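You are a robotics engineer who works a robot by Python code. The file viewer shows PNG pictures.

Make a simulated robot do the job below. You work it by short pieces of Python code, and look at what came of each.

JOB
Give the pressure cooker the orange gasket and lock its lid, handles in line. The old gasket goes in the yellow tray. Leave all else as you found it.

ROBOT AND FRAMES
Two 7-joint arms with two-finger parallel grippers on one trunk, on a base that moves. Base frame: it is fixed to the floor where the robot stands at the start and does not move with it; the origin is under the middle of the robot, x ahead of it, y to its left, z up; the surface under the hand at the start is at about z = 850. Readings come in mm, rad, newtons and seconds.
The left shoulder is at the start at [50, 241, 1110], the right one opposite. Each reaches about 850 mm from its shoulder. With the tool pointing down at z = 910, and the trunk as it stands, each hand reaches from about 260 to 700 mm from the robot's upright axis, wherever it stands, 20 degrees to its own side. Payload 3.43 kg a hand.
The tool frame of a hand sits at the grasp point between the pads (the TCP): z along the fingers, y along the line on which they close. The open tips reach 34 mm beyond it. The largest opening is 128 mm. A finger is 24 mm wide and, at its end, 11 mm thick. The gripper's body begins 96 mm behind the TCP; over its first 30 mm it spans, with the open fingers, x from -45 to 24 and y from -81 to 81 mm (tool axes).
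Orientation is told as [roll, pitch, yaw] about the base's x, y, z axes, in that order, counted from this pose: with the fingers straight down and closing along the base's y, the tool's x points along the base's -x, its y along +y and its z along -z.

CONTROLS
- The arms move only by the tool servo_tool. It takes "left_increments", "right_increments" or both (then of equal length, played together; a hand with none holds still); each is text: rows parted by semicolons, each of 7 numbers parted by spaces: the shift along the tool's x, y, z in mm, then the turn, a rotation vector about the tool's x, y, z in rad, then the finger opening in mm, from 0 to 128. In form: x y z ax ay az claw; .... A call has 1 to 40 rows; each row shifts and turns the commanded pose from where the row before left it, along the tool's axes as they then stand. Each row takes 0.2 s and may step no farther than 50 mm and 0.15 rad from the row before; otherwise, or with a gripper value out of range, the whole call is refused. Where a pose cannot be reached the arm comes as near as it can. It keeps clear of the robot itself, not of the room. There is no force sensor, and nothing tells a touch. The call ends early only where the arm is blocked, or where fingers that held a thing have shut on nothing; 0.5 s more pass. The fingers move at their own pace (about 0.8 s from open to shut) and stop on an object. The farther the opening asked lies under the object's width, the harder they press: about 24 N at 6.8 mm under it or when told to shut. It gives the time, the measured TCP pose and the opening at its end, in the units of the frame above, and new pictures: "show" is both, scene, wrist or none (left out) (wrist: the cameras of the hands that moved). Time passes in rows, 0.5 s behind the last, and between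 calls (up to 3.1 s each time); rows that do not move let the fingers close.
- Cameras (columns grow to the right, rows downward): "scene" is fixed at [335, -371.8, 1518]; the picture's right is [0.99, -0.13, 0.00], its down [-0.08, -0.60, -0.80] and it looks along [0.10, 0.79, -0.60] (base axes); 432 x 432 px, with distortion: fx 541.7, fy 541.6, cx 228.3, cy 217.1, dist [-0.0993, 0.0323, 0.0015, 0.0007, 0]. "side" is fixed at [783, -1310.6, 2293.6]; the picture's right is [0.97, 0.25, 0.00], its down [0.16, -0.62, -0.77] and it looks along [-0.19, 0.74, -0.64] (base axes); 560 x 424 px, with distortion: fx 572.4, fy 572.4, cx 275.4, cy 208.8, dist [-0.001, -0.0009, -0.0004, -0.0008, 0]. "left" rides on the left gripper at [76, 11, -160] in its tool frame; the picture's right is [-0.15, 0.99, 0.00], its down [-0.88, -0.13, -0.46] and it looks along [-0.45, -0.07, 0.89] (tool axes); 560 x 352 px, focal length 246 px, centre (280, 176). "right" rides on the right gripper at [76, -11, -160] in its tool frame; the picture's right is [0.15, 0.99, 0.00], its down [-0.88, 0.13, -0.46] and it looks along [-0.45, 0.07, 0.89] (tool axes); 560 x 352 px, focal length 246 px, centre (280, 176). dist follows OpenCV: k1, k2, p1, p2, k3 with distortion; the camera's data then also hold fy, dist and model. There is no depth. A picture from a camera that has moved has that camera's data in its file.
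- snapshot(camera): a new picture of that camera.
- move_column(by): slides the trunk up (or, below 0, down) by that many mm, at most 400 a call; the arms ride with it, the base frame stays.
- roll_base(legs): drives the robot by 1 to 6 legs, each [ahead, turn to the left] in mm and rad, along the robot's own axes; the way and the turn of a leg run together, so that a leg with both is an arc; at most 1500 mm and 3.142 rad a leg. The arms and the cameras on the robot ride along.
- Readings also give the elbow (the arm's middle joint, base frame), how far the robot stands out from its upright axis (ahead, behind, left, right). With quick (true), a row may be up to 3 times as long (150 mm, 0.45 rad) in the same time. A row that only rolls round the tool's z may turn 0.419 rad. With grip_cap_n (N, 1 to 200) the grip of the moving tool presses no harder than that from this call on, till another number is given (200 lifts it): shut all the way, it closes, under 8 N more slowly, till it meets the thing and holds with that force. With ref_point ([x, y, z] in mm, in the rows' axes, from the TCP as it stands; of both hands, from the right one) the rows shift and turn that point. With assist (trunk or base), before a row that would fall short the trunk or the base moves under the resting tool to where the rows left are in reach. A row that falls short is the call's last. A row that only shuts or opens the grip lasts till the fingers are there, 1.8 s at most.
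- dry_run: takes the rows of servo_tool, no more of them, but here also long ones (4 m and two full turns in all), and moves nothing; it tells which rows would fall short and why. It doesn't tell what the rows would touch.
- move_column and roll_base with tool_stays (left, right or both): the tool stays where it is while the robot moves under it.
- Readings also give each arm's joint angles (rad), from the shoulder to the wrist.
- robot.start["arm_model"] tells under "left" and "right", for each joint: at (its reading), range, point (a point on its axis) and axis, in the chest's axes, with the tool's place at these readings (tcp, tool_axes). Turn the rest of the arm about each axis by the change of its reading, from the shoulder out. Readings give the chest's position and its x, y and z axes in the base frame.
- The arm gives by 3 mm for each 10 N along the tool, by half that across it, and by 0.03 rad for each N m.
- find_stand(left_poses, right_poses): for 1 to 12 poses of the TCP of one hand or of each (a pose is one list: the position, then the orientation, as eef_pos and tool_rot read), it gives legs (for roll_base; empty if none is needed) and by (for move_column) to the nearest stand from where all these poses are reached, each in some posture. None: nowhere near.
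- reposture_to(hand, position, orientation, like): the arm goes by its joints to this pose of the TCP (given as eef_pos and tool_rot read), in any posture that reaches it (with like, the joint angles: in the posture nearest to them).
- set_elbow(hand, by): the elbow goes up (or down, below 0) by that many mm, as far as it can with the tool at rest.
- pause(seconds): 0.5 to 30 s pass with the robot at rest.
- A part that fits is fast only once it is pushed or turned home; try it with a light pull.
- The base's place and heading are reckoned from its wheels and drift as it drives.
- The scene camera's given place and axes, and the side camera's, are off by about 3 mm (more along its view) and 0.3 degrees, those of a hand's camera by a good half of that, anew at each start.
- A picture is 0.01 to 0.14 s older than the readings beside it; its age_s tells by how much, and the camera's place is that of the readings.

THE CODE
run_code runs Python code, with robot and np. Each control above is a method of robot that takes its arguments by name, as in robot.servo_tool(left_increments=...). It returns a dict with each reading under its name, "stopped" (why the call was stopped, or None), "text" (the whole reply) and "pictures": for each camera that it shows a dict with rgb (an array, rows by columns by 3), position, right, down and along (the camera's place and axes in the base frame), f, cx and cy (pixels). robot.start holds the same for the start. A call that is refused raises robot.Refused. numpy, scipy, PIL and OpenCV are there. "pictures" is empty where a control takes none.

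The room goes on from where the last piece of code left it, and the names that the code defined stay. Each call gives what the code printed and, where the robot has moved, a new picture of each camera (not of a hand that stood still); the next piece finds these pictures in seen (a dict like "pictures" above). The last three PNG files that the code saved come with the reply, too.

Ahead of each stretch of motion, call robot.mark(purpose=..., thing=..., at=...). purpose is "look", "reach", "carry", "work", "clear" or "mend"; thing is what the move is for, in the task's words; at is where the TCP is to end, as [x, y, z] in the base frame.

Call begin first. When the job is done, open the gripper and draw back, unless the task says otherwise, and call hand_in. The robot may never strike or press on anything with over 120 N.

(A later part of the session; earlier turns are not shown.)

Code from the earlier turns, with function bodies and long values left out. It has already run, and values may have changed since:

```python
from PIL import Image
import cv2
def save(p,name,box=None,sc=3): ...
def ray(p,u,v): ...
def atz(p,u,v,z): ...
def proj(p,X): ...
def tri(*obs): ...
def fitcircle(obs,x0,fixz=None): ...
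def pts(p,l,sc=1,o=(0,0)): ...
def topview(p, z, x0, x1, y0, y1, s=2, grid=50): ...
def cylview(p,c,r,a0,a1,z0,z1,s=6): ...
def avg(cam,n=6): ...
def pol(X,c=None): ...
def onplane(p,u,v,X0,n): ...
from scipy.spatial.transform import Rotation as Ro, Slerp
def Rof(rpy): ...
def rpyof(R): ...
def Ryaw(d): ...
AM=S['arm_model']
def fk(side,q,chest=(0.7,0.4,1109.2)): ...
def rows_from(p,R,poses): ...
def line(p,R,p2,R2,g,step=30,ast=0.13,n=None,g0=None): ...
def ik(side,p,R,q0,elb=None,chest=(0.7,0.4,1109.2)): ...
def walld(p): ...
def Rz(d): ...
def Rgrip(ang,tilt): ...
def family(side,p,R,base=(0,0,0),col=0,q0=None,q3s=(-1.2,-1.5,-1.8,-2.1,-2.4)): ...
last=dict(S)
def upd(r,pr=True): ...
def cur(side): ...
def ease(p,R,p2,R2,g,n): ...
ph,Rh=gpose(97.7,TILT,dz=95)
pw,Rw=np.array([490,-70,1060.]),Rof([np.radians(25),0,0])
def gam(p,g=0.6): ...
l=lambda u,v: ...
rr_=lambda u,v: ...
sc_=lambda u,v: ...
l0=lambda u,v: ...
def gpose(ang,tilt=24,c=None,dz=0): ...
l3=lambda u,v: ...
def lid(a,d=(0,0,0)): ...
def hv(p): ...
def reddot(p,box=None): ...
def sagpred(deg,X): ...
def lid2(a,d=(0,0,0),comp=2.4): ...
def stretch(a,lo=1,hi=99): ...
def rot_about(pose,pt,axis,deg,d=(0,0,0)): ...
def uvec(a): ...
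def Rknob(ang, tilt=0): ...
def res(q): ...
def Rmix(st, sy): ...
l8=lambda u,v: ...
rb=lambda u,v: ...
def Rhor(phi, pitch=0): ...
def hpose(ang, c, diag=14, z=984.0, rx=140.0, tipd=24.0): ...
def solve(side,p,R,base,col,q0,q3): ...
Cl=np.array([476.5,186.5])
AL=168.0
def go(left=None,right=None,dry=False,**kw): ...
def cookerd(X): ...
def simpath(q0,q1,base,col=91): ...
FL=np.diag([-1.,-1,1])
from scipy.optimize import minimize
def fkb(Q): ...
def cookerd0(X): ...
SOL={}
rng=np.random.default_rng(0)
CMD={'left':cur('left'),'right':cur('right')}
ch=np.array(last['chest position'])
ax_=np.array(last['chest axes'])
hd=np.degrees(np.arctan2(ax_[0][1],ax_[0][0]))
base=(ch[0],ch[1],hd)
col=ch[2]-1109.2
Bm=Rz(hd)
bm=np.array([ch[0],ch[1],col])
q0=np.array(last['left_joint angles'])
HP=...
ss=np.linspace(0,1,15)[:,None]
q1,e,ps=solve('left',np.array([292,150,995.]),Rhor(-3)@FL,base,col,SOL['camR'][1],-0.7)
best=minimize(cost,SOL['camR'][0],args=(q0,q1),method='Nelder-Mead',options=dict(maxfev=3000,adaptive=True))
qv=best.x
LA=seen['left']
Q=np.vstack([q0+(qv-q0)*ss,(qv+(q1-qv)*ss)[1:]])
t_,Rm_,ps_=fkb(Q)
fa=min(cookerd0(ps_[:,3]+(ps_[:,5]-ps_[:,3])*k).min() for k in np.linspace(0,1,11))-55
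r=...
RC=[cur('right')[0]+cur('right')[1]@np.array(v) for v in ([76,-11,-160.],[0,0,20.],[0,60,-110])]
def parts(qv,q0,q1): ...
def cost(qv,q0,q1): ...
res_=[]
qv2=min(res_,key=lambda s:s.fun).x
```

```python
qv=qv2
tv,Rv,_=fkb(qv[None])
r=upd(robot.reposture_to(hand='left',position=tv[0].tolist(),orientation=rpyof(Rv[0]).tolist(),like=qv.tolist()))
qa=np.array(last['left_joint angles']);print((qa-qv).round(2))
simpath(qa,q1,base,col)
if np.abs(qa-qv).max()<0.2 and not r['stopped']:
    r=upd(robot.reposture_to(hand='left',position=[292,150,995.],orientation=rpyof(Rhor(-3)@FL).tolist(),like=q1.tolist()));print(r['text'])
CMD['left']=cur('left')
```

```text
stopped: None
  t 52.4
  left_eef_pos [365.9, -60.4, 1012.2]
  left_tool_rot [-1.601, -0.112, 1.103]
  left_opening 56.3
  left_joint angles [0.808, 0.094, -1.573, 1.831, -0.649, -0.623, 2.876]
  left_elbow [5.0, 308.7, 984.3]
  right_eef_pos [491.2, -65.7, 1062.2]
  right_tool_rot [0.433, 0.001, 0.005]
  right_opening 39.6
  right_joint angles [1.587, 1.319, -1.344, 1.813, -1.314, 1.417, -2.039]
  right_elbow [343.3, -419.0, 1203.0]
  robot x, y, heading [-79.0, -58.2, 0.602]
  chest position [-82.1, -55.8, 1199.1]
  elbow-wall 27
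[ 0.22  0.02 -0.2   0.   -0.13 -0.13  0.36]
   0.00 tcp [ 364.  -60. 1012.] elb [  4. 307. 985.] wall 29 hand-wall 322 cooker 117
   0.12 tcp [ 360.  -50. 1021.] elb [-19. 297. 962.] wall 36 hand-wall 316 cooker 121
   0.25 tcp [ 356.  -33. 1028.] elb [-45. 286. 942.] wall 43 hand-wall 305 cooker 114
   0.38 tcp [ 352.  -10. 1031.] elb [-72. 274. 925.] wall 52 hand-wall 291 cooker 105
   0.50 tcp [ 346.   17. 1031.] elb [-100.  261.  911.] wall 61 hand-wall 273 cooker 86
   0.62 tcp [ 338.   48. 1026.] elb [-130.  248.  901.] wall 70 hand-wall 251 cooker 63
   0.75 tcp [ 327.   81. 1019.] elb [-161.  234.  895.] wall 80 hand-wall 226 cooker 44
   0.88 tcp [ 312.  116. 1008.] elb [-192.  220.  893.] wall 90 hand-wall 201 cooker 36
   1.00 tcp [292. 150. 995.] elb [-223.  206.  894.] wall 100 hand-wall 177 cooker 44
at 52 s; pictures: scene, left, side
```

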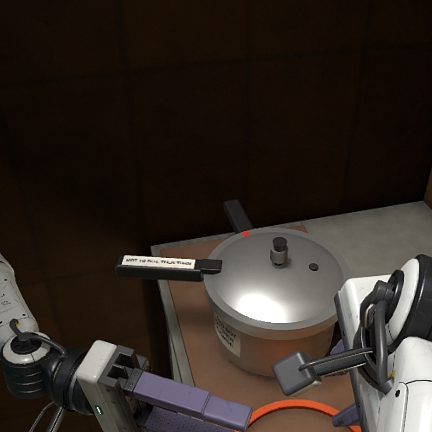

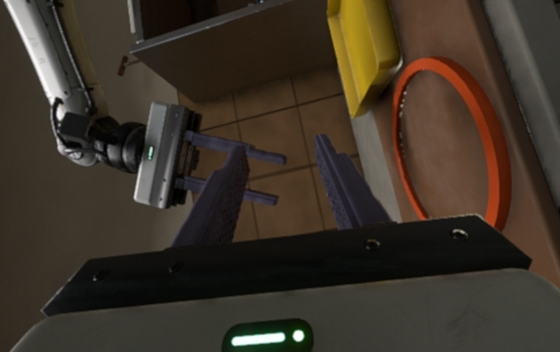

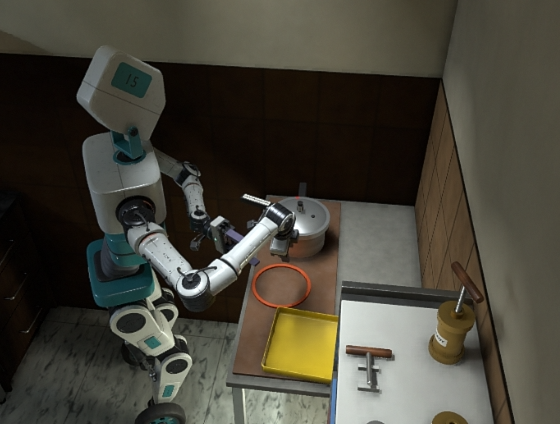

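```python
def jac(side,q):
    m=AM[side];Rm=np.eye(3);t=np.zeros(3);P_=[];A_=[]
    for i in range(7):
        p=np.array(m['point'][i]);a=np.array(m['axis'][i]);a/=np.linalg.norm(a)
        P_.append(Rm@p+t);A_.append(Rm@a)
        Ri=Ro.from_rotvec(a*(q[i]-m['at'][i])).as_matrix();t=t+Rm@(p-Ri@p);Rm=Rm@Ri
    T=Rm@np.array(m['tcp'])+t
    return T+[0.7,0.4,1109.2],Rm@np.array(m['tool_axes']).T,np.array([np.r_[np.cross(a,T-p)/1000,a] for a,p in zip(A_,P_)]).T,np.array(P_)+[0.7,0.4,1109.2]
def track(side,q,poses,base,col,pr=False):
    B=Rz(base[2]);b=np.array([base[0],base[1],col]);q=np.array(q,float);rg=np.array(AM[side]['range'])
    for i,ps in enumerate(poses):
        pl_=B.T@(ps[0]-b);Rl_=B.T@ps[1]
        for it in range(4):
            T,Rm,J,P_=jac(side,q);e=np.r_[(pl_-T)/1000,Ro.from_matrix(Rl_@Rm.T).as_rotvec()]
            Ji=np.linalg.pinv(J);push=np.clip(q,rg[:,0]+.12,rg[:,1]-.12)-q
            q=q+Ji@e*(0.6 if it<2 else 1)+(np.eye(7)-Ji@J)@push
        if pr and (i%pr==0 or i==len(poses)-1):
            el=B@P_[3]+b;print('  ',ps[0].round(),q.round(2),el.round(),round(walld(el)-64))
    return q
print(track('right',[1.981,0.07,-1.196,1.398,-1.199,2.009,-1.651],line([371,23,1227.6],Ryaw(0),Rz(-34)@pw,Rz(-34)@Rw,0,n=30),(0,0,0),90).round(2),'true [1.634, 1.62, -1.354, 2.159, -1.241, 1.407, -1.983]')
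print(track('left',[2.044,0.339,-1.466,1.134,-1.253,1.986,-2.253],line([501.7,126.8,1227.8],Ryaw(0),Rz(-34)@ph,Rz(-34)@Rh,0,n=30),(0,0,0),90).round(2),'true [1.962, -0.258, -1.881, 0.737, -1.33, 1.754, -1.122]')
pgH,RgH=hpose(AL,Cl);RgH=RgH@FL
pp=line(*cur('left'),[292,150,995.],Rhor(-3)@FL,0,n=20)+line([292,150,995.],Rhor(-3)@FL,pgH,RgH,0,n=6)
track('left',qa,pp,base,col,3)
print('from q1');track('left',q1,pp[20:],base,col,3)
for q3 in (-1.4,-1.2,-1.1,-1.0):
    q,e,ps=solve('left',*cur('left'),base,col,qa,q3);print(q3,q.round(2),ps[3].round());track('left',q,pp,base,col,10)
```

```text
[ 1.59  1.63 -1.32  2.16 -1.24  1.4  -1.99] true [1.634, 1.62, -1.354, 2.159, -1.241, 1.407, -1.983]
[ 1.95 -0.25 -1.86  0.75 -1.35  1.76 -1.11] true [1.962, -0.258, -1.881, 0.737, -1.33, 1.754, -1.122]
   [ 362.  -50. 1011.] [ 0.8   0.12 -1.57  1.85 -0.66 -0.64  2.88] [ -2. 311. 983.] 24
   [ 351.  -18. 1009.] [ 0.77  0.2  -1.55  1.93 -0.68 -0.69  2.88] [-23. 327. 978.] 6
   [ 340.   13. 1006.] [ 0.73  0.27 -1.53  2.   -0.7  -0.73  2.88] [-46. 340. 973.] -10
   [ 329.   45. 1004.] [ 0.68  0.35 -1.49  2.06 -0.72 -0.75  2.89] [-70. 351. 968.] -25
   [ 318.   76. 1001.] [ 0.62  0.42 -1.45  2.11 -0.74 -0.77  2.89] [-96. 360. 965.] -36
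   [307. 108. 998.] [ 0.56  0.49 -1.39  2.16 -0.76 -0.77  2.89] [-122.  366.  962.] -46
   [296. 139. 996.] [ 0.49  0.56 -1.32  2.2  -0.78 -0.77  2.89] [-149.  370.  961.] -53
   [305. 172. 991.] [ 0.45  0.58 -1.23  2.17 -0.76 -0.72  2.89] [-161.  369.  959.] -54
   [323. 204. 986.] [ 0.43  0.57 -1.13  2.09 -0.74 -0.66  2.89] [-161.  366.  956.] -51
   [330. 215. 984.] [ 0.43  0.56 -1.11  2.07 -0.73 -0.64  2.89] [-161.  365.  956.] -50
from q1
   [298. 161. 993.] [-0.1   0.22 -0.68  2.19 -0.16 -0.42  1.82] [-218.  210.  894.] 97
   [317. 194. 988.] [-0.04  0.21 -0.63  2.12 -0.13 -0.4   1.84] [-203.  220.  893.] 89
   [330. 215. 984.] [ 0.    0.21 -0.6   2.07 -0.12 -0.39  1.86] [-192.  226.  894.] 84
-1.4 [ 0.62  0.07 -1.4   1.83 -0.54 -0.51  2.57] [-28. 278. 948.]
   [ 362.  -50. 1011.] [ 0.6   0.1  -1.39  1.85 -0.55 -0.53  2.57] [-35. 282. 945.] 48
   [ 325.   55. 1003.] [ 0.44  0.33 -1.27  2.08 -0.65 -0.62  2.63] [-113.  317.  931.] 4
   [298. 161. 993.] [ 0.32  0.53 -1.12  2.19 -0.72 -0.66  2.75] [-178.  342.  939.] -30
   [330. 215. 984.] [ 0.37  0.53 -1.04  2.07 -0.7  -0.6   2.81] [-167.  351.  945.] -37
-1.2 [ 0.39  0.01 -1.2   1.83 -0.26 -0.41  2.06] [-65. 230. 915.]
   [ 362.  -50. 1011.] [ 0.37  0.03 -1.18  1.85 -0.27 -0.42  2.07] [-73. 232. 912.] 93
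   [ 325.   55. 1003.] [ 0.16  0.21 -1.01  2.08 -0.37 -0.47  2.11] [-153.  246.  898.] 69
   [298. 161. 993.] [ 0.01  0.33 -0.8   2.19 -0.41 -0.46  2.19] [-211.  255.  902.] 53
   [330. 215. 984.] [ 0.09  0.32 -0.72  2.07 -0.38 -0.42  2.23] [-190.  268.  904.] 43
-1.1 [ 0.27 -0.04 -1.1   1.83 -0.06 -0.39  1.73] [-83. 199. 904.]
   [ 362.  -50. 1011.] [ 0.25 -0.02 -1.08  1.85 -0.07 -0.4   1.74] [-91. 200. 902.] 123
   [ 325.   55. 1003.] [ 0.04  0.13 -0.9   2.08 -0.15 -0.43  1.77] [-168.  206.  890.] 107
   [298. 161. 993.] [-0.09  0.22 -0.69  2.19 -0.17 -0.42  1.84] [-218.  211.  894.] 95
   [330. 215. 984.] [ 0.    0.21 -0.61  2.07 -0.13 -0.39  1.87] [-192.  227.  894.] 83
-1.0 [ 0.16 -0.11 -1.    1.83  0.17 -0.4   1.37] [-100.  164.  898.]
   [ 362.  -50. 1011.] [ 0.13 -0.09 -0.98  1.85  0.16 -0.41  1.38] [-108.  164.  896.] 156
   [ 325.   55. 1003.] [-0.06  0.03 -0.8   2.08  0.09 -0.42  1.41] [-179.  165.  889.] 146
   [298. 161. 993.] [-0.18  0.11 -0.59  2.19  0.09 -0.41  1.47] [-221.  169.  892.] 137
   [330. 215. 984.] [-0.07  0.1  -0.51  2.07  0.13 -0.39  1.5 ] [-191.  188.  889.] 122
at 52 s; pictures: none, as the robot has not moved
```

```python
r=upd(robot.set_elbow(hand='left',by=-80));print(r['text'])
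CMD['left']=cur('left');qa=np.array(last['left_joint angles'])
pp=line(*cur('left'),[292,150,995.],Rhor(-3)@FL,0,n=20)+line([292,150,995.],Rhor(-3)@FL,pgH,RgH,0,n=6)
track('left',qa,pp,base,col,3)
```

```text
stopped: None
  t 53.8
  left_eef_pos [365.8, -60.7, 1012.4]
  left_tool_rot [-1.6, -0.117, 1.099]
  left_opening 56.3
  left_joint angles [0.356, 0.003, -1.173, 1.829, -0.202, -0.403, 1.97]
  left_elbow [-72.3, 220.5, 911.2]
  right_eef_pos [492.0, -67.5, 1062.1]
  right_tool_rot [0.433, 0.001, 0.005]
  right_opening 39.6
  right_joint angles [1.585, 1.319, -1.344, 1.813, -1.314, 1.417, -2.039]
  right_elbow [343.3, -419.0, 1203.0]
  robot x, y, heading [-79.0, -58.2, 0.602]
  chest position [-81.1, -55.4, 1199.5]
  elbow-wall 105
t: 53.8
left_eef_pos: [365.8, -60.7, 1012.4]
left_tool_rot: [-1.6, -0.117, 1.099]
left_opening: 56.3
left_joint angles: [0.356, 0.003, -1.173, 1.829, -0.202, -0.403, 1.97]
left_elbow: [-72.3, 220.5, 911.2]
right_eef_pos: [492.0, -67.5, 1062.1]
right_tool_rot: [0.433, 0.001, 0.005]
right_opening: 39.6
right_joint angles: [1.585, 1.319, -1.344, 1.813, -1.314, 1.417, -2.039]
right_elbow: [343.3, -419.0, 1203.0]
trunk travel left (down, up): [-370.0, 31.0]
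robot x, y, heading: [-79.0, -58.2, 0.602]
stands out: [499.0, 280.0, 299.0, 599.0]
chest position: [-81.1, -55.4, 1199.5]
chest axes: [[0.8251, 0.565, 0.0002], [-0.565, 0.8251, 0.0001], [-0.0001, -0.0002, 1.0]]
   [ 362.  -50. 1012.] [ 0.34  0.02 -1.16  1.85 -0.21 -0.41  1.97] [-78. 225. 909.] 100
   [ 351.  -19. 1009.] [ 0.27  0.07 -1.11  1.93 -0.25 -0.43  1.98] [-103.  229.  903.] 93
   [ 340.   13. 1006.] [ 0.21  0.13 -1.06  2.   -0.28 -0.44  1.99] [-127.  232.  898.] 86
   [ 329.   45. 1004.] [ 0.15  0.17 -1.    2.06 -0.3  -0.45  2.01] [-150.  235.  896.] 81
   [ 318.   76. 1001.] [ 0.09  0.22 -0.94  2.11 -0.32 -0.45  2.02] [-172.  237.  895.] 76
   [307. 108. 998.] [ 0.03  0.26 -0.87  2.16 -0.34 -0.45  2.05] [-193.  238.  896.] 72
   [296. 139. 996.] [-0.02  0.29 -0.8   2.2  -0.35 -0.45  2.07] [-212.  238.  898.] 69
   [305. 172. 991.] [-0.    0.3  -0.74  2.17 -0.34 -0.44  2.09] [-209.  245.  899.] 63
   [323. 204. 986.] [ 0.05  0.29 -0.7   2.09 -0.31 -0.42  2.12] [-196.  253.  900.] 56
   [330. 215. 984.] [ 0.07  0.29 -0.68  2.07 -0.31 -0.41  2.12] [-191.  256.  900.] 55
at 54 s; pictures: scene, side
```

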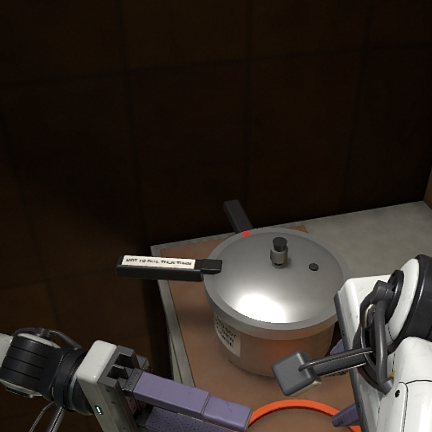

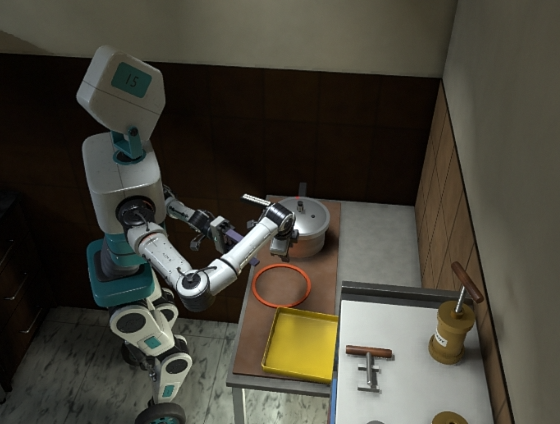

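```python
save(gam(LA),'l.png',box=(110,0,490,170),sc=3.7)
for dg in (14,22,28):
    def hp(a,c,z=984.):
        p,R=hpose(a,np.array(c,float),dg,z);return p,R@FL
    pre=(hp(AL,Cl)[0]-55*uvec(AL-90+dg)-22*uvec(AL-180+dg),hp(AL,Cl)[1])
    W=[cur('left'),pre,hp(AL,Cl),hp(AL,Cl,1030),hp(186,(490,305),1075),hp(160,Cl,1020),hp(160,Cl),hp(148,Cl)]
    q=qa;print(dg)
    for a,b in zip(W,W[1:]): q=track('left',q,line(*a,*b,0,n=12),base,col);el=Bm@fk('left',q)[2][3]+bm;wr=b[0]-236*b[1][:,2];print('   ',b[0].round(),q.round(2),el.round(),round(walld(el)-64),'wrist',round(walld(wr)-55),(Bm.T@(wr-bm)).round())
```

```text
14
    [309. 160. 984.] [-0.08  0.18 -0.74  2.13 -0.45 -0.43  2.07] [-208.  202.  892.] 106 wrist 201 [245.  83. 894.]
    [330. 215. 984.] [ 0.06  0.29 -0.68  2.07 -0.3  -0.41  2.12] [-191.  255.  900.] 55 wrist 148 [293. 118. 894.]
    [ 330.  215. 1030.] [ 0.16  0.31 -0.7   2.17 -0.22 -0.57  2.1 ] [-172.  275.  906.] 38 wrist 148 [293. 118. 940.]
    [ 341.  287. 1075.] [ 0.21  0.11 -0.59  2.16 -0.44 -0.82  2.09] [-123.  235.  900.] 84 wrist 153 [314. 102. 985.]
    [ 335.  235. 1020.] [ 0.28  0.5  -0.73  2.09  0.03 -0.39  2.1 ] [-178.  338.  936.] -25 wrist 97 [328. 158. 930.]
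    [335. 235. 984.] [ 0.22  0.48 -0.72  2.01 -0.02 -0.28  2.09] [-188.  323.  928.] -12 wrist 97 [328. 158. 894.]
    [348. 264. 984.] [ 0.58  0.72 -1.02  1.83  0.24  0.02  2.19] [-167.  412. 1001.] -97 wrist 24 [391. 207. 894.]
22
    [318. 156. 984.] [-0.2  -0.03 -0.71  2.08 -0.68 -0.42  2.05] [-201.  127.  893.] 181 wrist 239 [234.  46. 894.]
    [330. 214. 984.] [-0.05  0.1  -0.63  2.06 -0.5  -0.45  2.08] [-188.  188.  889.] 122 wrist 183 [277.  87. 894.]
    [ 330.  214. 1030.] [ 0.04  0.11 -0.67  2.16 -0.42 -0.62  2.04] [-167.  207.  891.] 106 wrist 183 [277.  87. 940.]
    [ 342.  286. 1075.] [ 0.11 -0.12 -0.57  2.12 -0.67 -0.8   2.03] [-108.  162.  896.] 158 wrist 185 [308.  68. 985.]
    [ 335.  234. 1020.] [ 0.15  0.32 -0.65  2.12 -0.14 -0.51  2.03] [-175.  276.  906.] 37 wrist 131 [308. 130. 930.]
    [335. 234. 984.] [ 0.08  0.3  -0.64  2.04 -0.19 -0.38  2.04] [-188.  261.  902.] 49 wrist 131 [308. 130. 894.]
    [348. 262. 984.] [ 0.38  0.6  -0.81  1.91  0.13 -0.16  2.12] [-177.  368.  958.] -55 wrist 56 [365. 185. 894.]
28
    [324. 154. 984.] [-0.3  -0.21 -0.67  2.02 -0.89 -0.37  2.07] [-193.   67.  907.] 241 wrist 266 [229.  18. 894.]
    [330. 213. 984.] [-0.14 -0.06 -0.6   2.04 -0.68 -0.44  2.07] [-182.  133.  891.] 177 wrist 208 [267.  63. 894.]
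    [ 330.  213. 1030.] [-0.05 -0.04 -0.65  2.14 -0.59 -0.61  2.  ] [-163.  151.  890.] 162 wrist 208 [267.  63. 940.]
    [ 342.  285. 1075.] [ 0.04 -0.29 -0.55  2.07 -0.87 -0.75  2.02] [-98. 107. 906.] 214 wrist 209 [306.  43. 985.]
    [ 335.  233. 1020.] [ 0.06  0.17 -0.61  2.13 -0.29 -0.55  1.99] [-170.  226.  893.] 87 wrist 156 [295. 108. 930.]
    [335. 233. 984.] [-0.    0.16 -0.59  2.04 -0.34 -0.42  2.01] [-184.  212.  891.] 99 wrist 156 [295. 108. 894.]
    [348. 261. 984.] [ 0.25  0.47 -0.7   1.95  0.01 -0.27  2.09] [-179.  328.  930.] -16 wrist 81 [348. 165. 894.]
at 54 s; pictures: l.png
```

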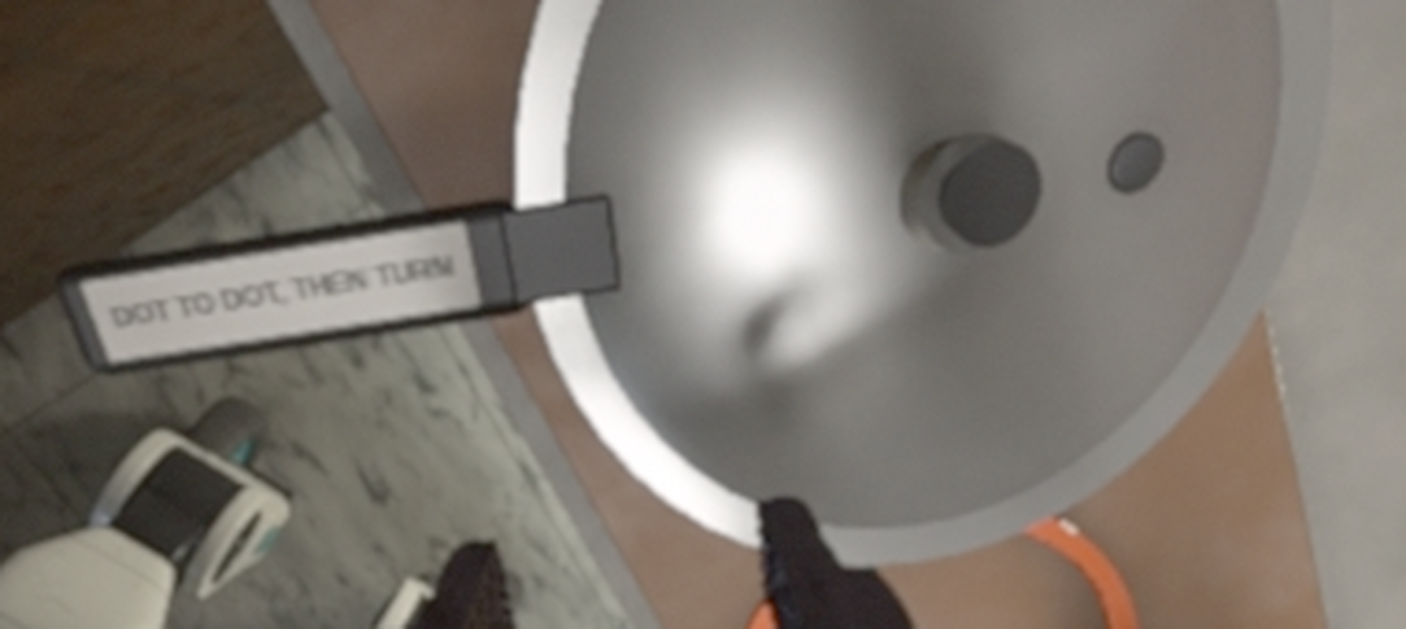

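```python
la=lambda u,v:(LA,110+u/3.7,v/3.7)
oa=[la(*p) for p in [(540,3),(516,150),(545,340),(630,470),(740,538),(950,560),(1100,485),(1230,360),(1325,130)]]
for z in (984,986):print(fitcircle(oa,[476,187,107],z))
lc=[atz(*la(*p),996) for p in [(466,222),(480,304),(80,280),(108,362)]];print(np.round(lc,1))
m0=(lc[0]+lc[1])/2;m1=(lc[2]+lc[3])/2;AL=float(np.degrees(np.arctan2(*(m1-m0)[1::-1])));print(AL,np.linalg.norm(m1-m0),m0-118.5*uvec(AL))
Cl=fitcircle(oa,[476,187,107],985)[0][:2];print(Cl,pol(m0,Cl),pol(m1,Cl))
AL=pol(m1,Cl)[1];DG=22
def hp(a,c,z=984.):
    p,R=hpose(a,np.array(c,float),DG,z,rx=131.5,tipd=16);return p,R@FL
pgH,RgH=hp(AL,Cl);print(pgH)
pre=(pgH-38*uvec(AL-90+DG)-22*uvec(AL-180+DG),Rhor(AL-180+DG-3)@FL)
mid=(np.array([312,90,992.]),Rhor(-6)@FL)
Lp=ease(*CMD['left'],*mid,56,7)[:-1]+[(*mid,56)]+ease(*mid,*pre,56,5)
q=track('left',qa,Lp,base,col,2)
print([round(cookerd0(p+HP@R.T).min()) for p,R,g in Lp])
if go(Lp,dry=True):
    r=go(Lp,show='both');print(r['text'])
    LB=avg('left',3);SCb=avg('scene',3)
    save(np.rot90(gam(LB),-1),'l.png',sc=2.2)
```

```text
(array([477.4, 186.3, 107.5]), array([ 0.2, -0.3,  0.3,  0.2, -1.2,  1.4, -0.9,  0.4, -0.2]))
(array([476.8, 186.5, 106.7]), array([ 0.2, -0.3,  0.3,  0.2, -1.1,  1.4, -0.9,  0.4, -0.2]))
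[[362.9 220.8 996. ]
 [358.1 201.2 996. ]
 [259.9 243.  996. ]
 [254.6 222.4 996. ]]
168.12563327999308 105.52188752786603 [476.4506774  186.59504101 996.        ]
[477.1 186.4] (119.2, 168.1, 996.0) (224.7, 168.1, 996.0)
[330.70501122 210.35924931 984.        ]
   [ 361.  -46. 1010.] [ 0.32  0.02 -1.15  1.86 -0.23 -0.42  1.97] [-83. 222. 907.] 102
   [3.440e+02 1.000e+00 1.004e+03] [ 0.19  0.08 -1.06  1.97 -0.3  -0.44  1.99] [-124.  218.  896.] 100
   [325.  54. 997.] [ 0.06  0.14 -0.96  2.07 -0.38 -0.46  2.01] [-167.  210.  891.] 103
   [312.  90. 992.] [-0.03  0.16 -0.88  2.12 -0.42 -0.46  2.04] [-191.  203.  890.] 107
   [313. 119. 989.] [-0.07  0.14 -0.82  2.12 -0.48 -0.46  2.05] [-198.  191.  890.] 118
   [315. 157. 985.] [-0.11  0.1  -0.73  2.11 -0.54 -0.45  2.06] [-202.  174.  890.] 134
   [316. 169. 984.] [-0.13  0.08 -0.71  2.1  -0.57 -0.44  2.07] [-203.  169.  890.] 139
[118, 110, 98, 78, 63, 54, 49, 42, 33, 26, 22, 21]
dry: every row is in reach
stopped: None
  t 56.6
  left_eef_pos [314.4, 169.2, 983.1]
  left_tool_rot [-1.568, 0.004, 1.694]
  left_opening 56.3
  left_joint angles [-0.035, 0.19, -0.798, 2.107, -0.707, -0.522, 2.325]
  left_elbow [-198.9, 211.5, 893.9]
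  right_eef_pos [492.1, -67.3, 1062.5]
  right_tool_rot [0.433, 0.001, 0.005]
  right_opening 39.6
  right_joint angles [1.587, 1.319, -1.344, 1.813, -1.314, 1.417, -2.039]
  right_elbow [342.8, -415.2, 1204.5]
  robot x, y, heading [-79.0, -58.2, 0.602]
  chest position [-80.9, -55.2, 1199.5]
  elbow-wall 98
  err left [-1.3  0.1 -0.9] [-0.004  0.002 -0.001]
t: 56.6
left_eef_pos: [314.4, 169.2, 983.1]
left_tool_rot: [-1.568, 0.004, 1.694]
left_opening: 56.3
left_joint angles: [-0.035, 0.19, -0.798, 2.107, -0.707, -0.522, 2.325]
left_elbow: [-198.9, 211.5, 893.9]
right_eef_pos: [492.1, -67.3, 1062.5]
right_tool_rot: [0.433, 0.001, 0.005]
right_opening: 39.6
right_joint angles: [1.587, 1.319, -1.344, 1.813, -1.314, 1.417, -2.039]
right_elbow: [342.8, -415.2, 1204.5]
left joints allow a turn about the tool's z of: [6.283, 0.0]
trunk travel left (down, up): [-370.0, 31.0]
robot x, y, heading: [-79.0, -58.2, 0.602]
stands out: [500.0, 280.0, 353.0, 599.0]
chest position: [-80.9, -55.2, 1199.5]
chest axes: [[0.825, 0.5651, 0.0], [-0.5651, 0.825, 0.0], [0.0, 0.0, 1.0]]
at 57 s; pictures: scene, left, side, l.png
```

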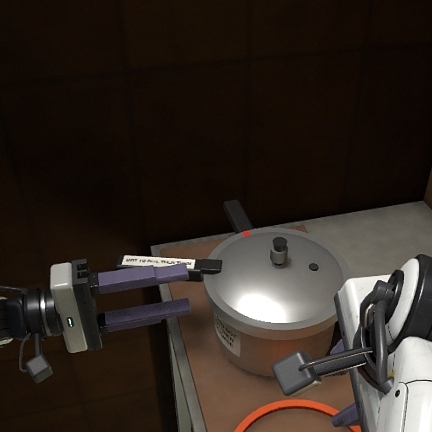

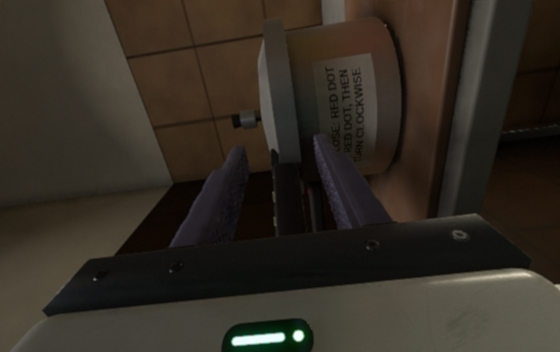

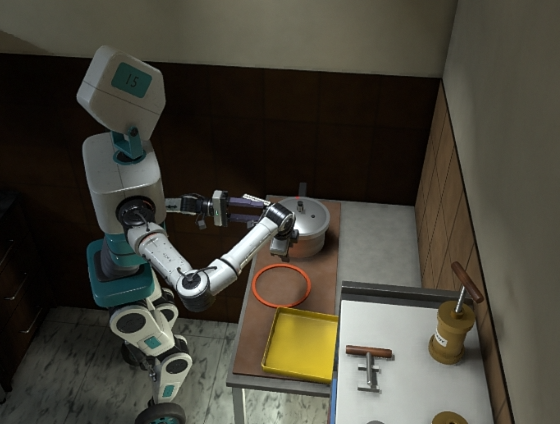

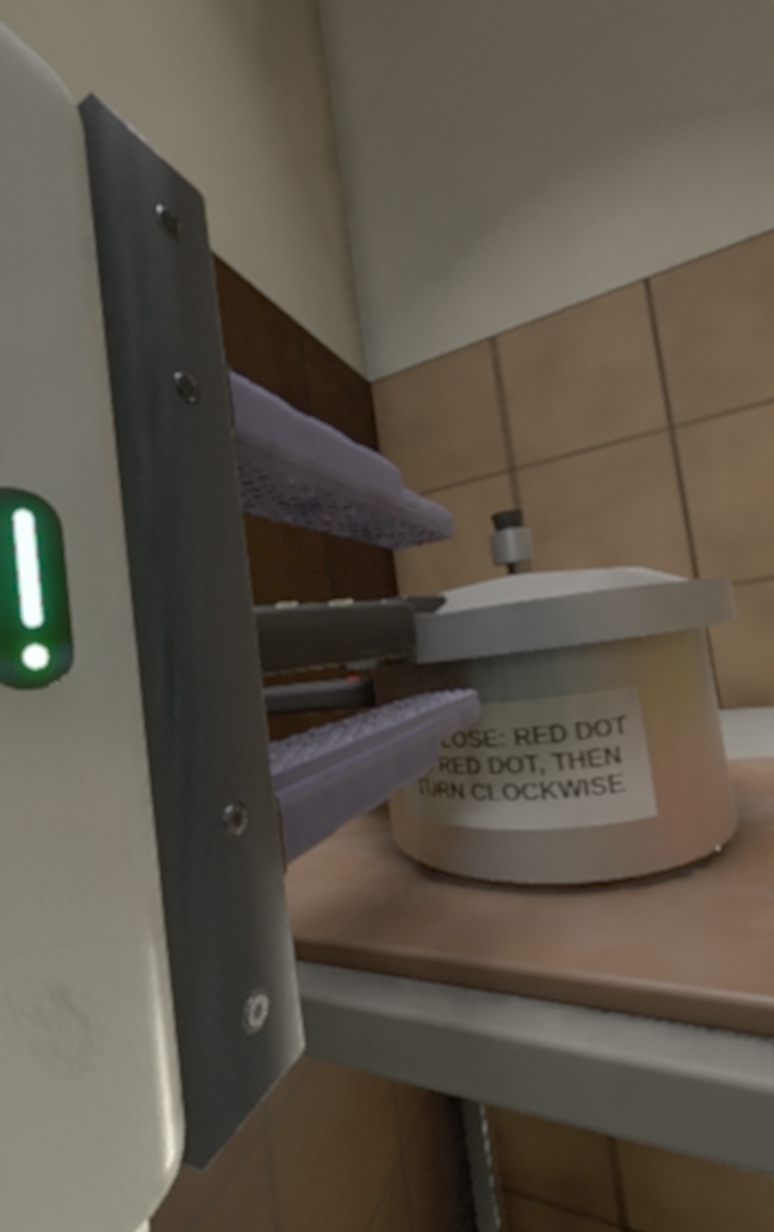

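```python
def sideview(p,X0,e,r0,r1,z0,z1,s=6,g=0.5,grid=10):
    rs=np.arange(r0,r1,(1 if r1>r0 else -1)/s);zs=np.arange(z1,z0,-1/s);Z,Rr=np.meshgrid(zs,rs,indexing='ij')
    X=np.array([X0[0],X0[1],0])+Rr.ravel()[:,None]*e+Z.ravel()[:,None]*np.array([0,0,1.])
    uv=proj(p,X).reshape(*Z.shape,2).astype(np.float32)-0.5
    im=cv2.remap(gam(p,g).astype(np.uint8),uv[...,0],uv[...,1],cv2.INTER_CUBIC)
    for z in range(int(np.ceil(z0/grid))*grid,int(z1),grid):
        v=int((z1-z)*s);cv2.putText(im,str(z),(0,v+4),0,0.4,(0,255,0))
        for rr in range(int(np.ceil(min(r0,r1)/20))*20,int(max(r0,r1)),20):
            u=int(abs(rr-r0)*s);cv2.circle(im,(u,v),1,(0,255,0),-1);cv2.putText(im,str(rr),(u-10,12),0,0.4,(0,255,0))
    return im
Image.fromarray(sideview(LB,Cl+14*uvec(AL+90)[:2],uvec(AL),230,60,945,1015,8)).save('a.png')
```

```text
at 57 s; pictures: a.png
```

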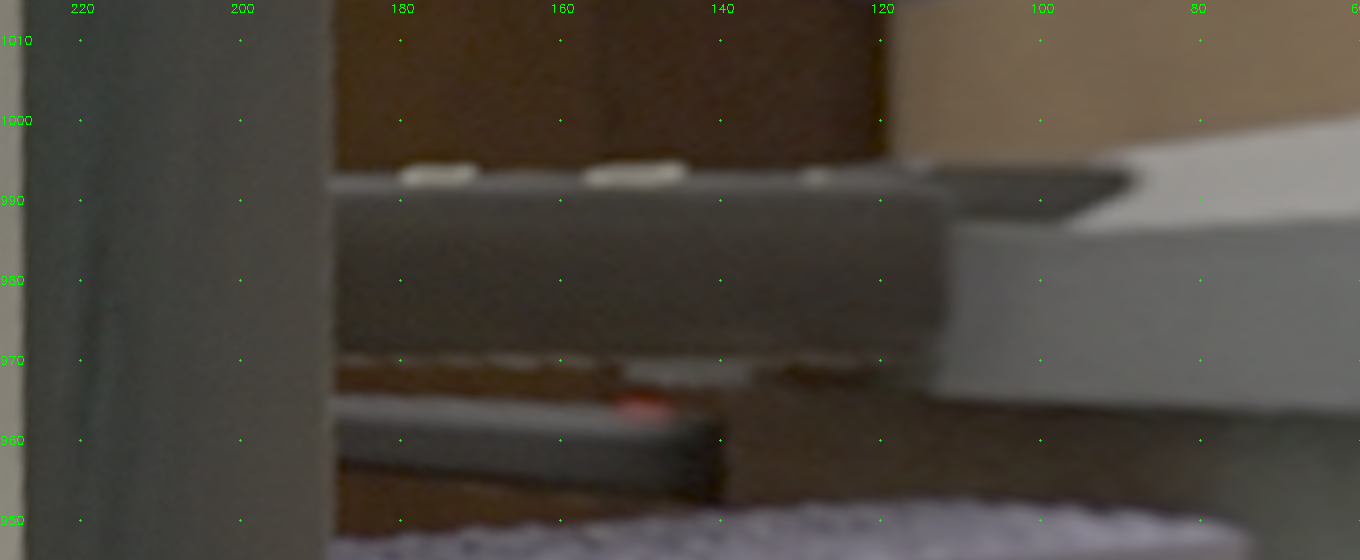

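```python
ZG=982.5
pgH,RgH=hp(AL,Cl,ZG)
Lp=ease(*CMD['left'],pgH,RgH,50,4)+[(pgH,RgH,0)]
if go(Lp,dry=True):
    r=go(Lp,show='wrist');LH0=avg('left',3);PH=cur('left')
    if 20<last['left_opening']<29 and not r['bad']:
        robot.mark(purpose='carry',thing='lid of the pressure cooker (lift off and hold aside)',at=hp(184,(485,305),1075)[0].round().tolist())
        r=go([(*hp(AL,Cl,ZG+z),0) for z in (2,5,8,12)],show='both')
    LH1=avg('left',3);Rb=avg('right',3)
    save(np.hstack([np.rot90(gam(x)[0:240,210:420],-1) for x in (LH0,LH1)]),'l.png',sc=3)
    save(gam(Rb),'r.png',box=(310,15,560,205),sc=5.5)
```

```text
dry: every row is in reach
stopped: None
  t 58.8
  left_eef_pos [328.9, 210.7, 981.0]
  left_tool_rot [-1.572, 0.002, 1.745]
  left_opening 23.8
  left_joint angles [0.024, 0.204, -0.735, 2.056, -0.67, -0.518, 2.351]
  left_elbow [-186.9, 227.2, 890.3]
  right_eef_pos [492.0, -67.4, 1062.2]
  right_tool_rot [0.433, 0.001, 0.005]
  right_opening 39.6
  right_joint angles [1.585, 1.319, -1.344, 1.813, -1.314, 1.417, -2.039]
  right_elbow [341.0, -416.3, 1206.7]
  robot x, y, heading [-79.0, -58.2, 0.602]
  chest position [-81.0, -55.2, 1199.4]
  elbow-wall 84
  err left [-1.8  0.3 -1.5] [-0.002 -0.002 -0.002]
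stopped: None
  t 60.0
  left_eef_pos [331.1, 210.1, 991.2]
  left_tool_rot [-1.554, -0.003, 1.745]
  left_opening 23.8
  left_joint angles [0.061, 0.218, -0.756, 2.089, -0.611, -0.586, 2.311]
  left_elbow [-177.5, 236.3, 897.3]
  right_eef_pos [492.5, -67.1, 1062.0]
  right_tool_rot [0.43, 0.0, 0.005]
  right_opening 39.6
  right_joint angles [1.587, 1.319, -1.344, 1.813, -1.314, 1.417, -2.039]
  right_elbow [341.0, -416.3, 1206.7]
  robot x, y, heading [-79.0, -58.2, 0.602]
  chest position [-80.8, -55.4, 1200.0]
  elbow-wall 76
  err left [ 0.4 -0.3 -3.3] [ 0.     0.017 -0.002]
at 60 s; pictures: scene, left, side, l.png, r.png
```

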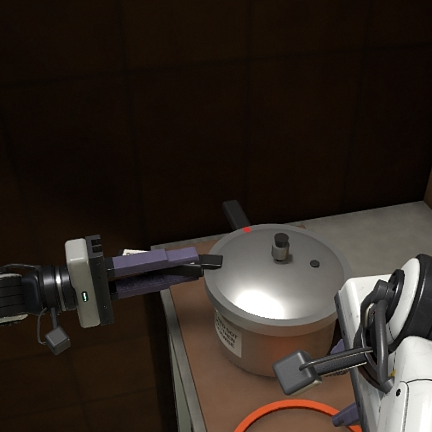

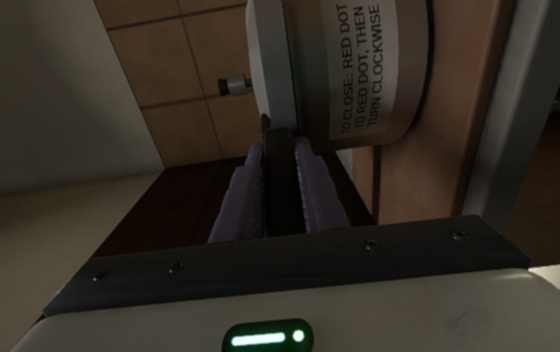

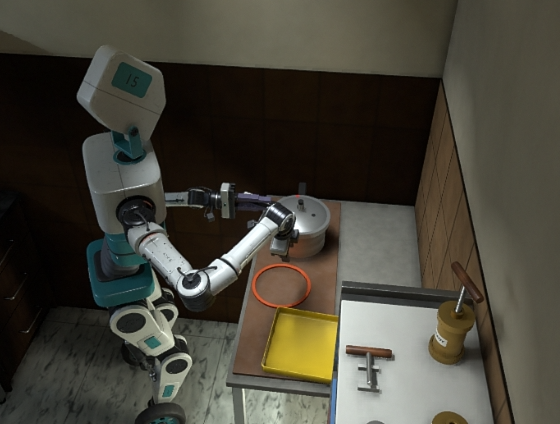

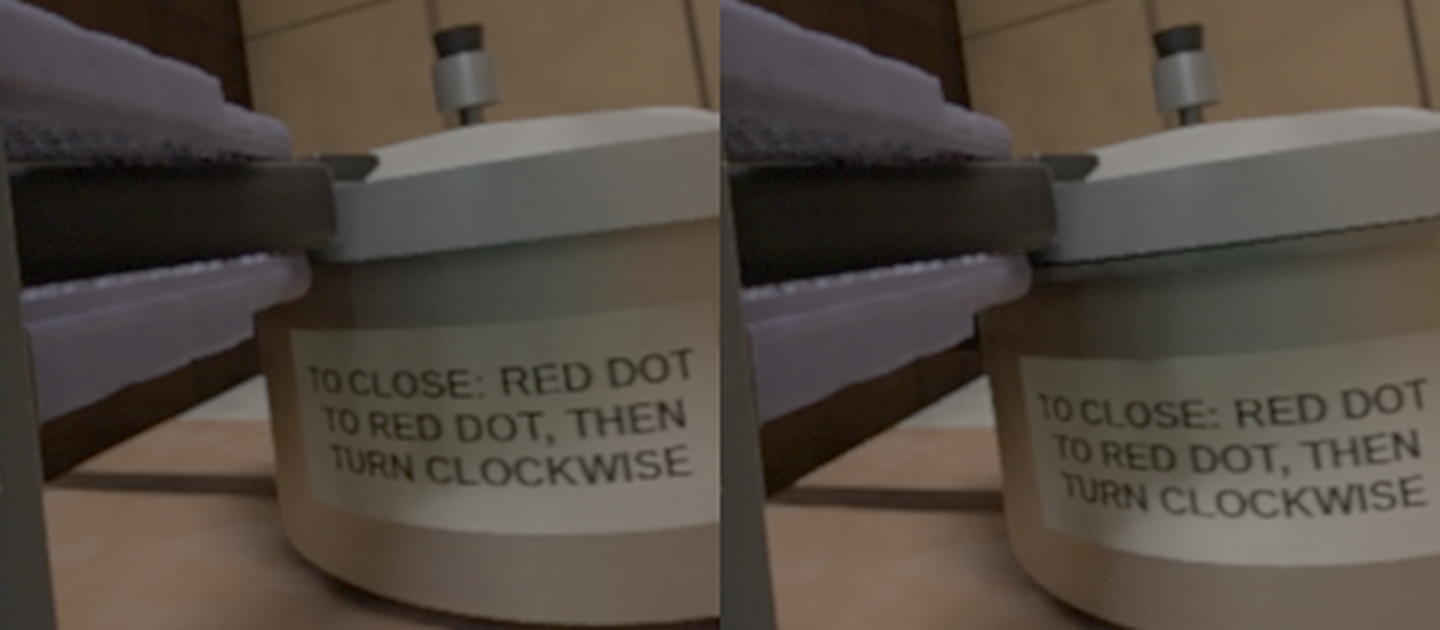

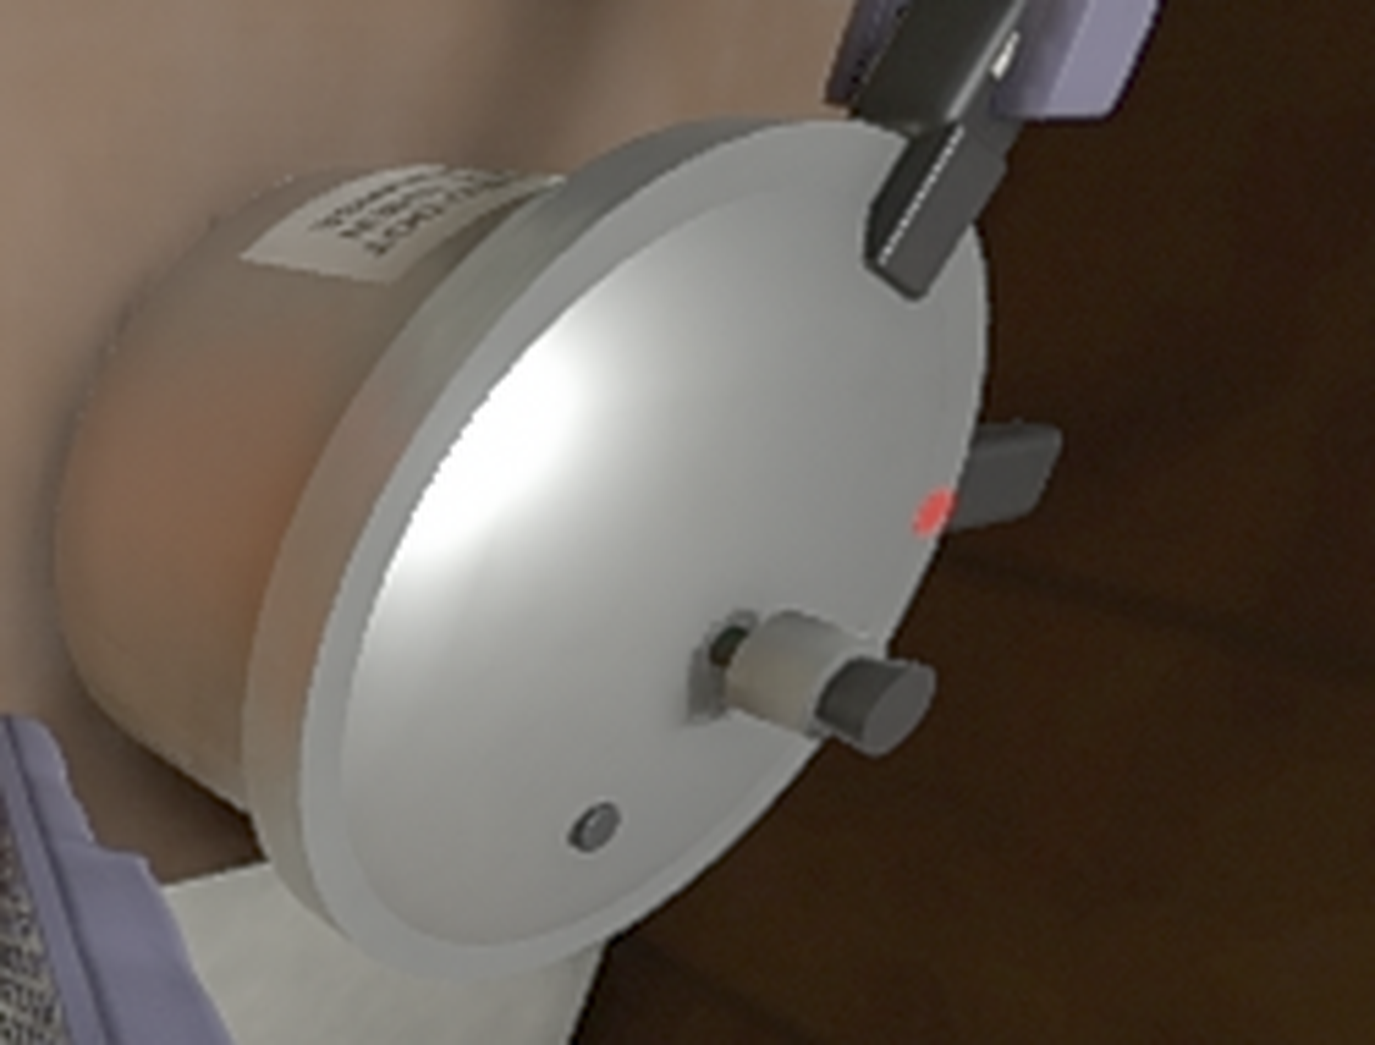

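```python
def hp(a,c,z=ZG,comp=0):
    p,R=hpose(a,np.array(c,float),DG,z,rx=131.5,tipd=16)
    return p,Ro.from_rotvec(uvec(a+90)*np.radians(comp)).as_matrix()@R@FL
HC=np.array([500,315.]);HA=186;HZ=1075
Lp=[(*hp(AL,Cl+[-1,0],ZG+z,c),0) for z,c in ((17,0.5),(25,0.9),(35,1))]
for s,z in ((0.04,48),(0.13,60),(0.27,70),(0.43,78),(0.59,84),(0.74,88),(0.86,91),(0.95,92),(1,92.5)):
    Lp.append((*hp(AL+(HA-AL)*s,Cl+(HC-Cl)*s,ZG+z,1),0))
print(Lp[-1][1][:,2])
q=track('left',last['left_joint angles'],Lp,base,col,2);el=Bm@fk('left',q)[2][3]+bm
print('lid-wall',walld(HC)-108)
if walld(el)-64>40 and go(Lp,dry=True):
    r=go(Lp,show='both')
    Rb=avg('right',5);SCb=avg('scene',5);LH2=avg('left',3)
    save(gam(Rb),'r.png',box=(310,15,560,205),sc=5.5)
    save(gam(SCb),'sc.png',box=(170,170,370,390),sc=5)
    save(np.hstack([np.rot90(gam(x)[0:240,210:520],-1) for x in (LH0,LH2)]),'l.png',sc=3)
```

```text
[0.88280715 0.4694568  0.01618159]
   [ 330.  210. 1000.] [ 0.06  0.2  -0.75  2.09 -0.63 -0.57  2.32] [-178.  231.  894.] 81
   [ 330.  210. 1018.] [ 0.09  0.21 -0.76  2.13 -0.59 -0.62  2.3 ] [-170.  238.  895.] 75
   [ 333.  221. 1042.] [ 0.14  0.19 -0.76  2.17 -0.56 -0.72  2.26] [-153.  242.  897.] 73
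   [ 339.  246. 1060.] [ 0.18  0.13 -0.72  2.16 -0.58 -0.81  2.24] [-134.  236.  898.] 82
   [ 346.  271. 1070.] [ 0.22  0.08 -0.69  2.12 -0.64 -0.86  2.24] [-116.  228.  900.] 92
   [ 352.  289. 1074.] [ 0.24  0.04 -0.66  2.08 -0.69 -0.88  2.25] [-103.  222.  901.] 99
   [ 353.  293. 1075.] [ 0.24  0.03 -0.66  2.07 -0.7  -0.89  2.25] [-100.  221.  902.] 101
lid-wall 40.31349206349205
dry: every row is in reach
stopped: None
  t 62.9
  left_eef_pos [351.9, 294.4, 1071.7]
  left_tool_rot [-1.586, 0.008, 2.054]
  left_opening 23.8
  left_joint angles [0.237, 0.047, -0.658, 2.075, -0.693, -0.883, 2.264]
  left_elbow [-104.2, 222.6, 902.0]
  right_eef_pos [492.4, -67.2, 1061.8]
  right_tool_rot [0.43, 0.0, 0.005]
  right_opening 39.6
  right_joint angles [1.587, 1.319, -1.344, 1.813, -1.312, 1.419, -2.039]
  right_elbow [341.0, -416.3, 1206.7]
  robot x, y, heading [-79.0, -58.2, 0.602]
  chest position [-80.5, -54.7, 1198.1]
  elbow-wall 99
  err left [-1.4  1.6 -3.3] [-0.002  0.    -0.005]
at 63 s; pictures: scene, left, side, r.png, sc.png, l.png
```

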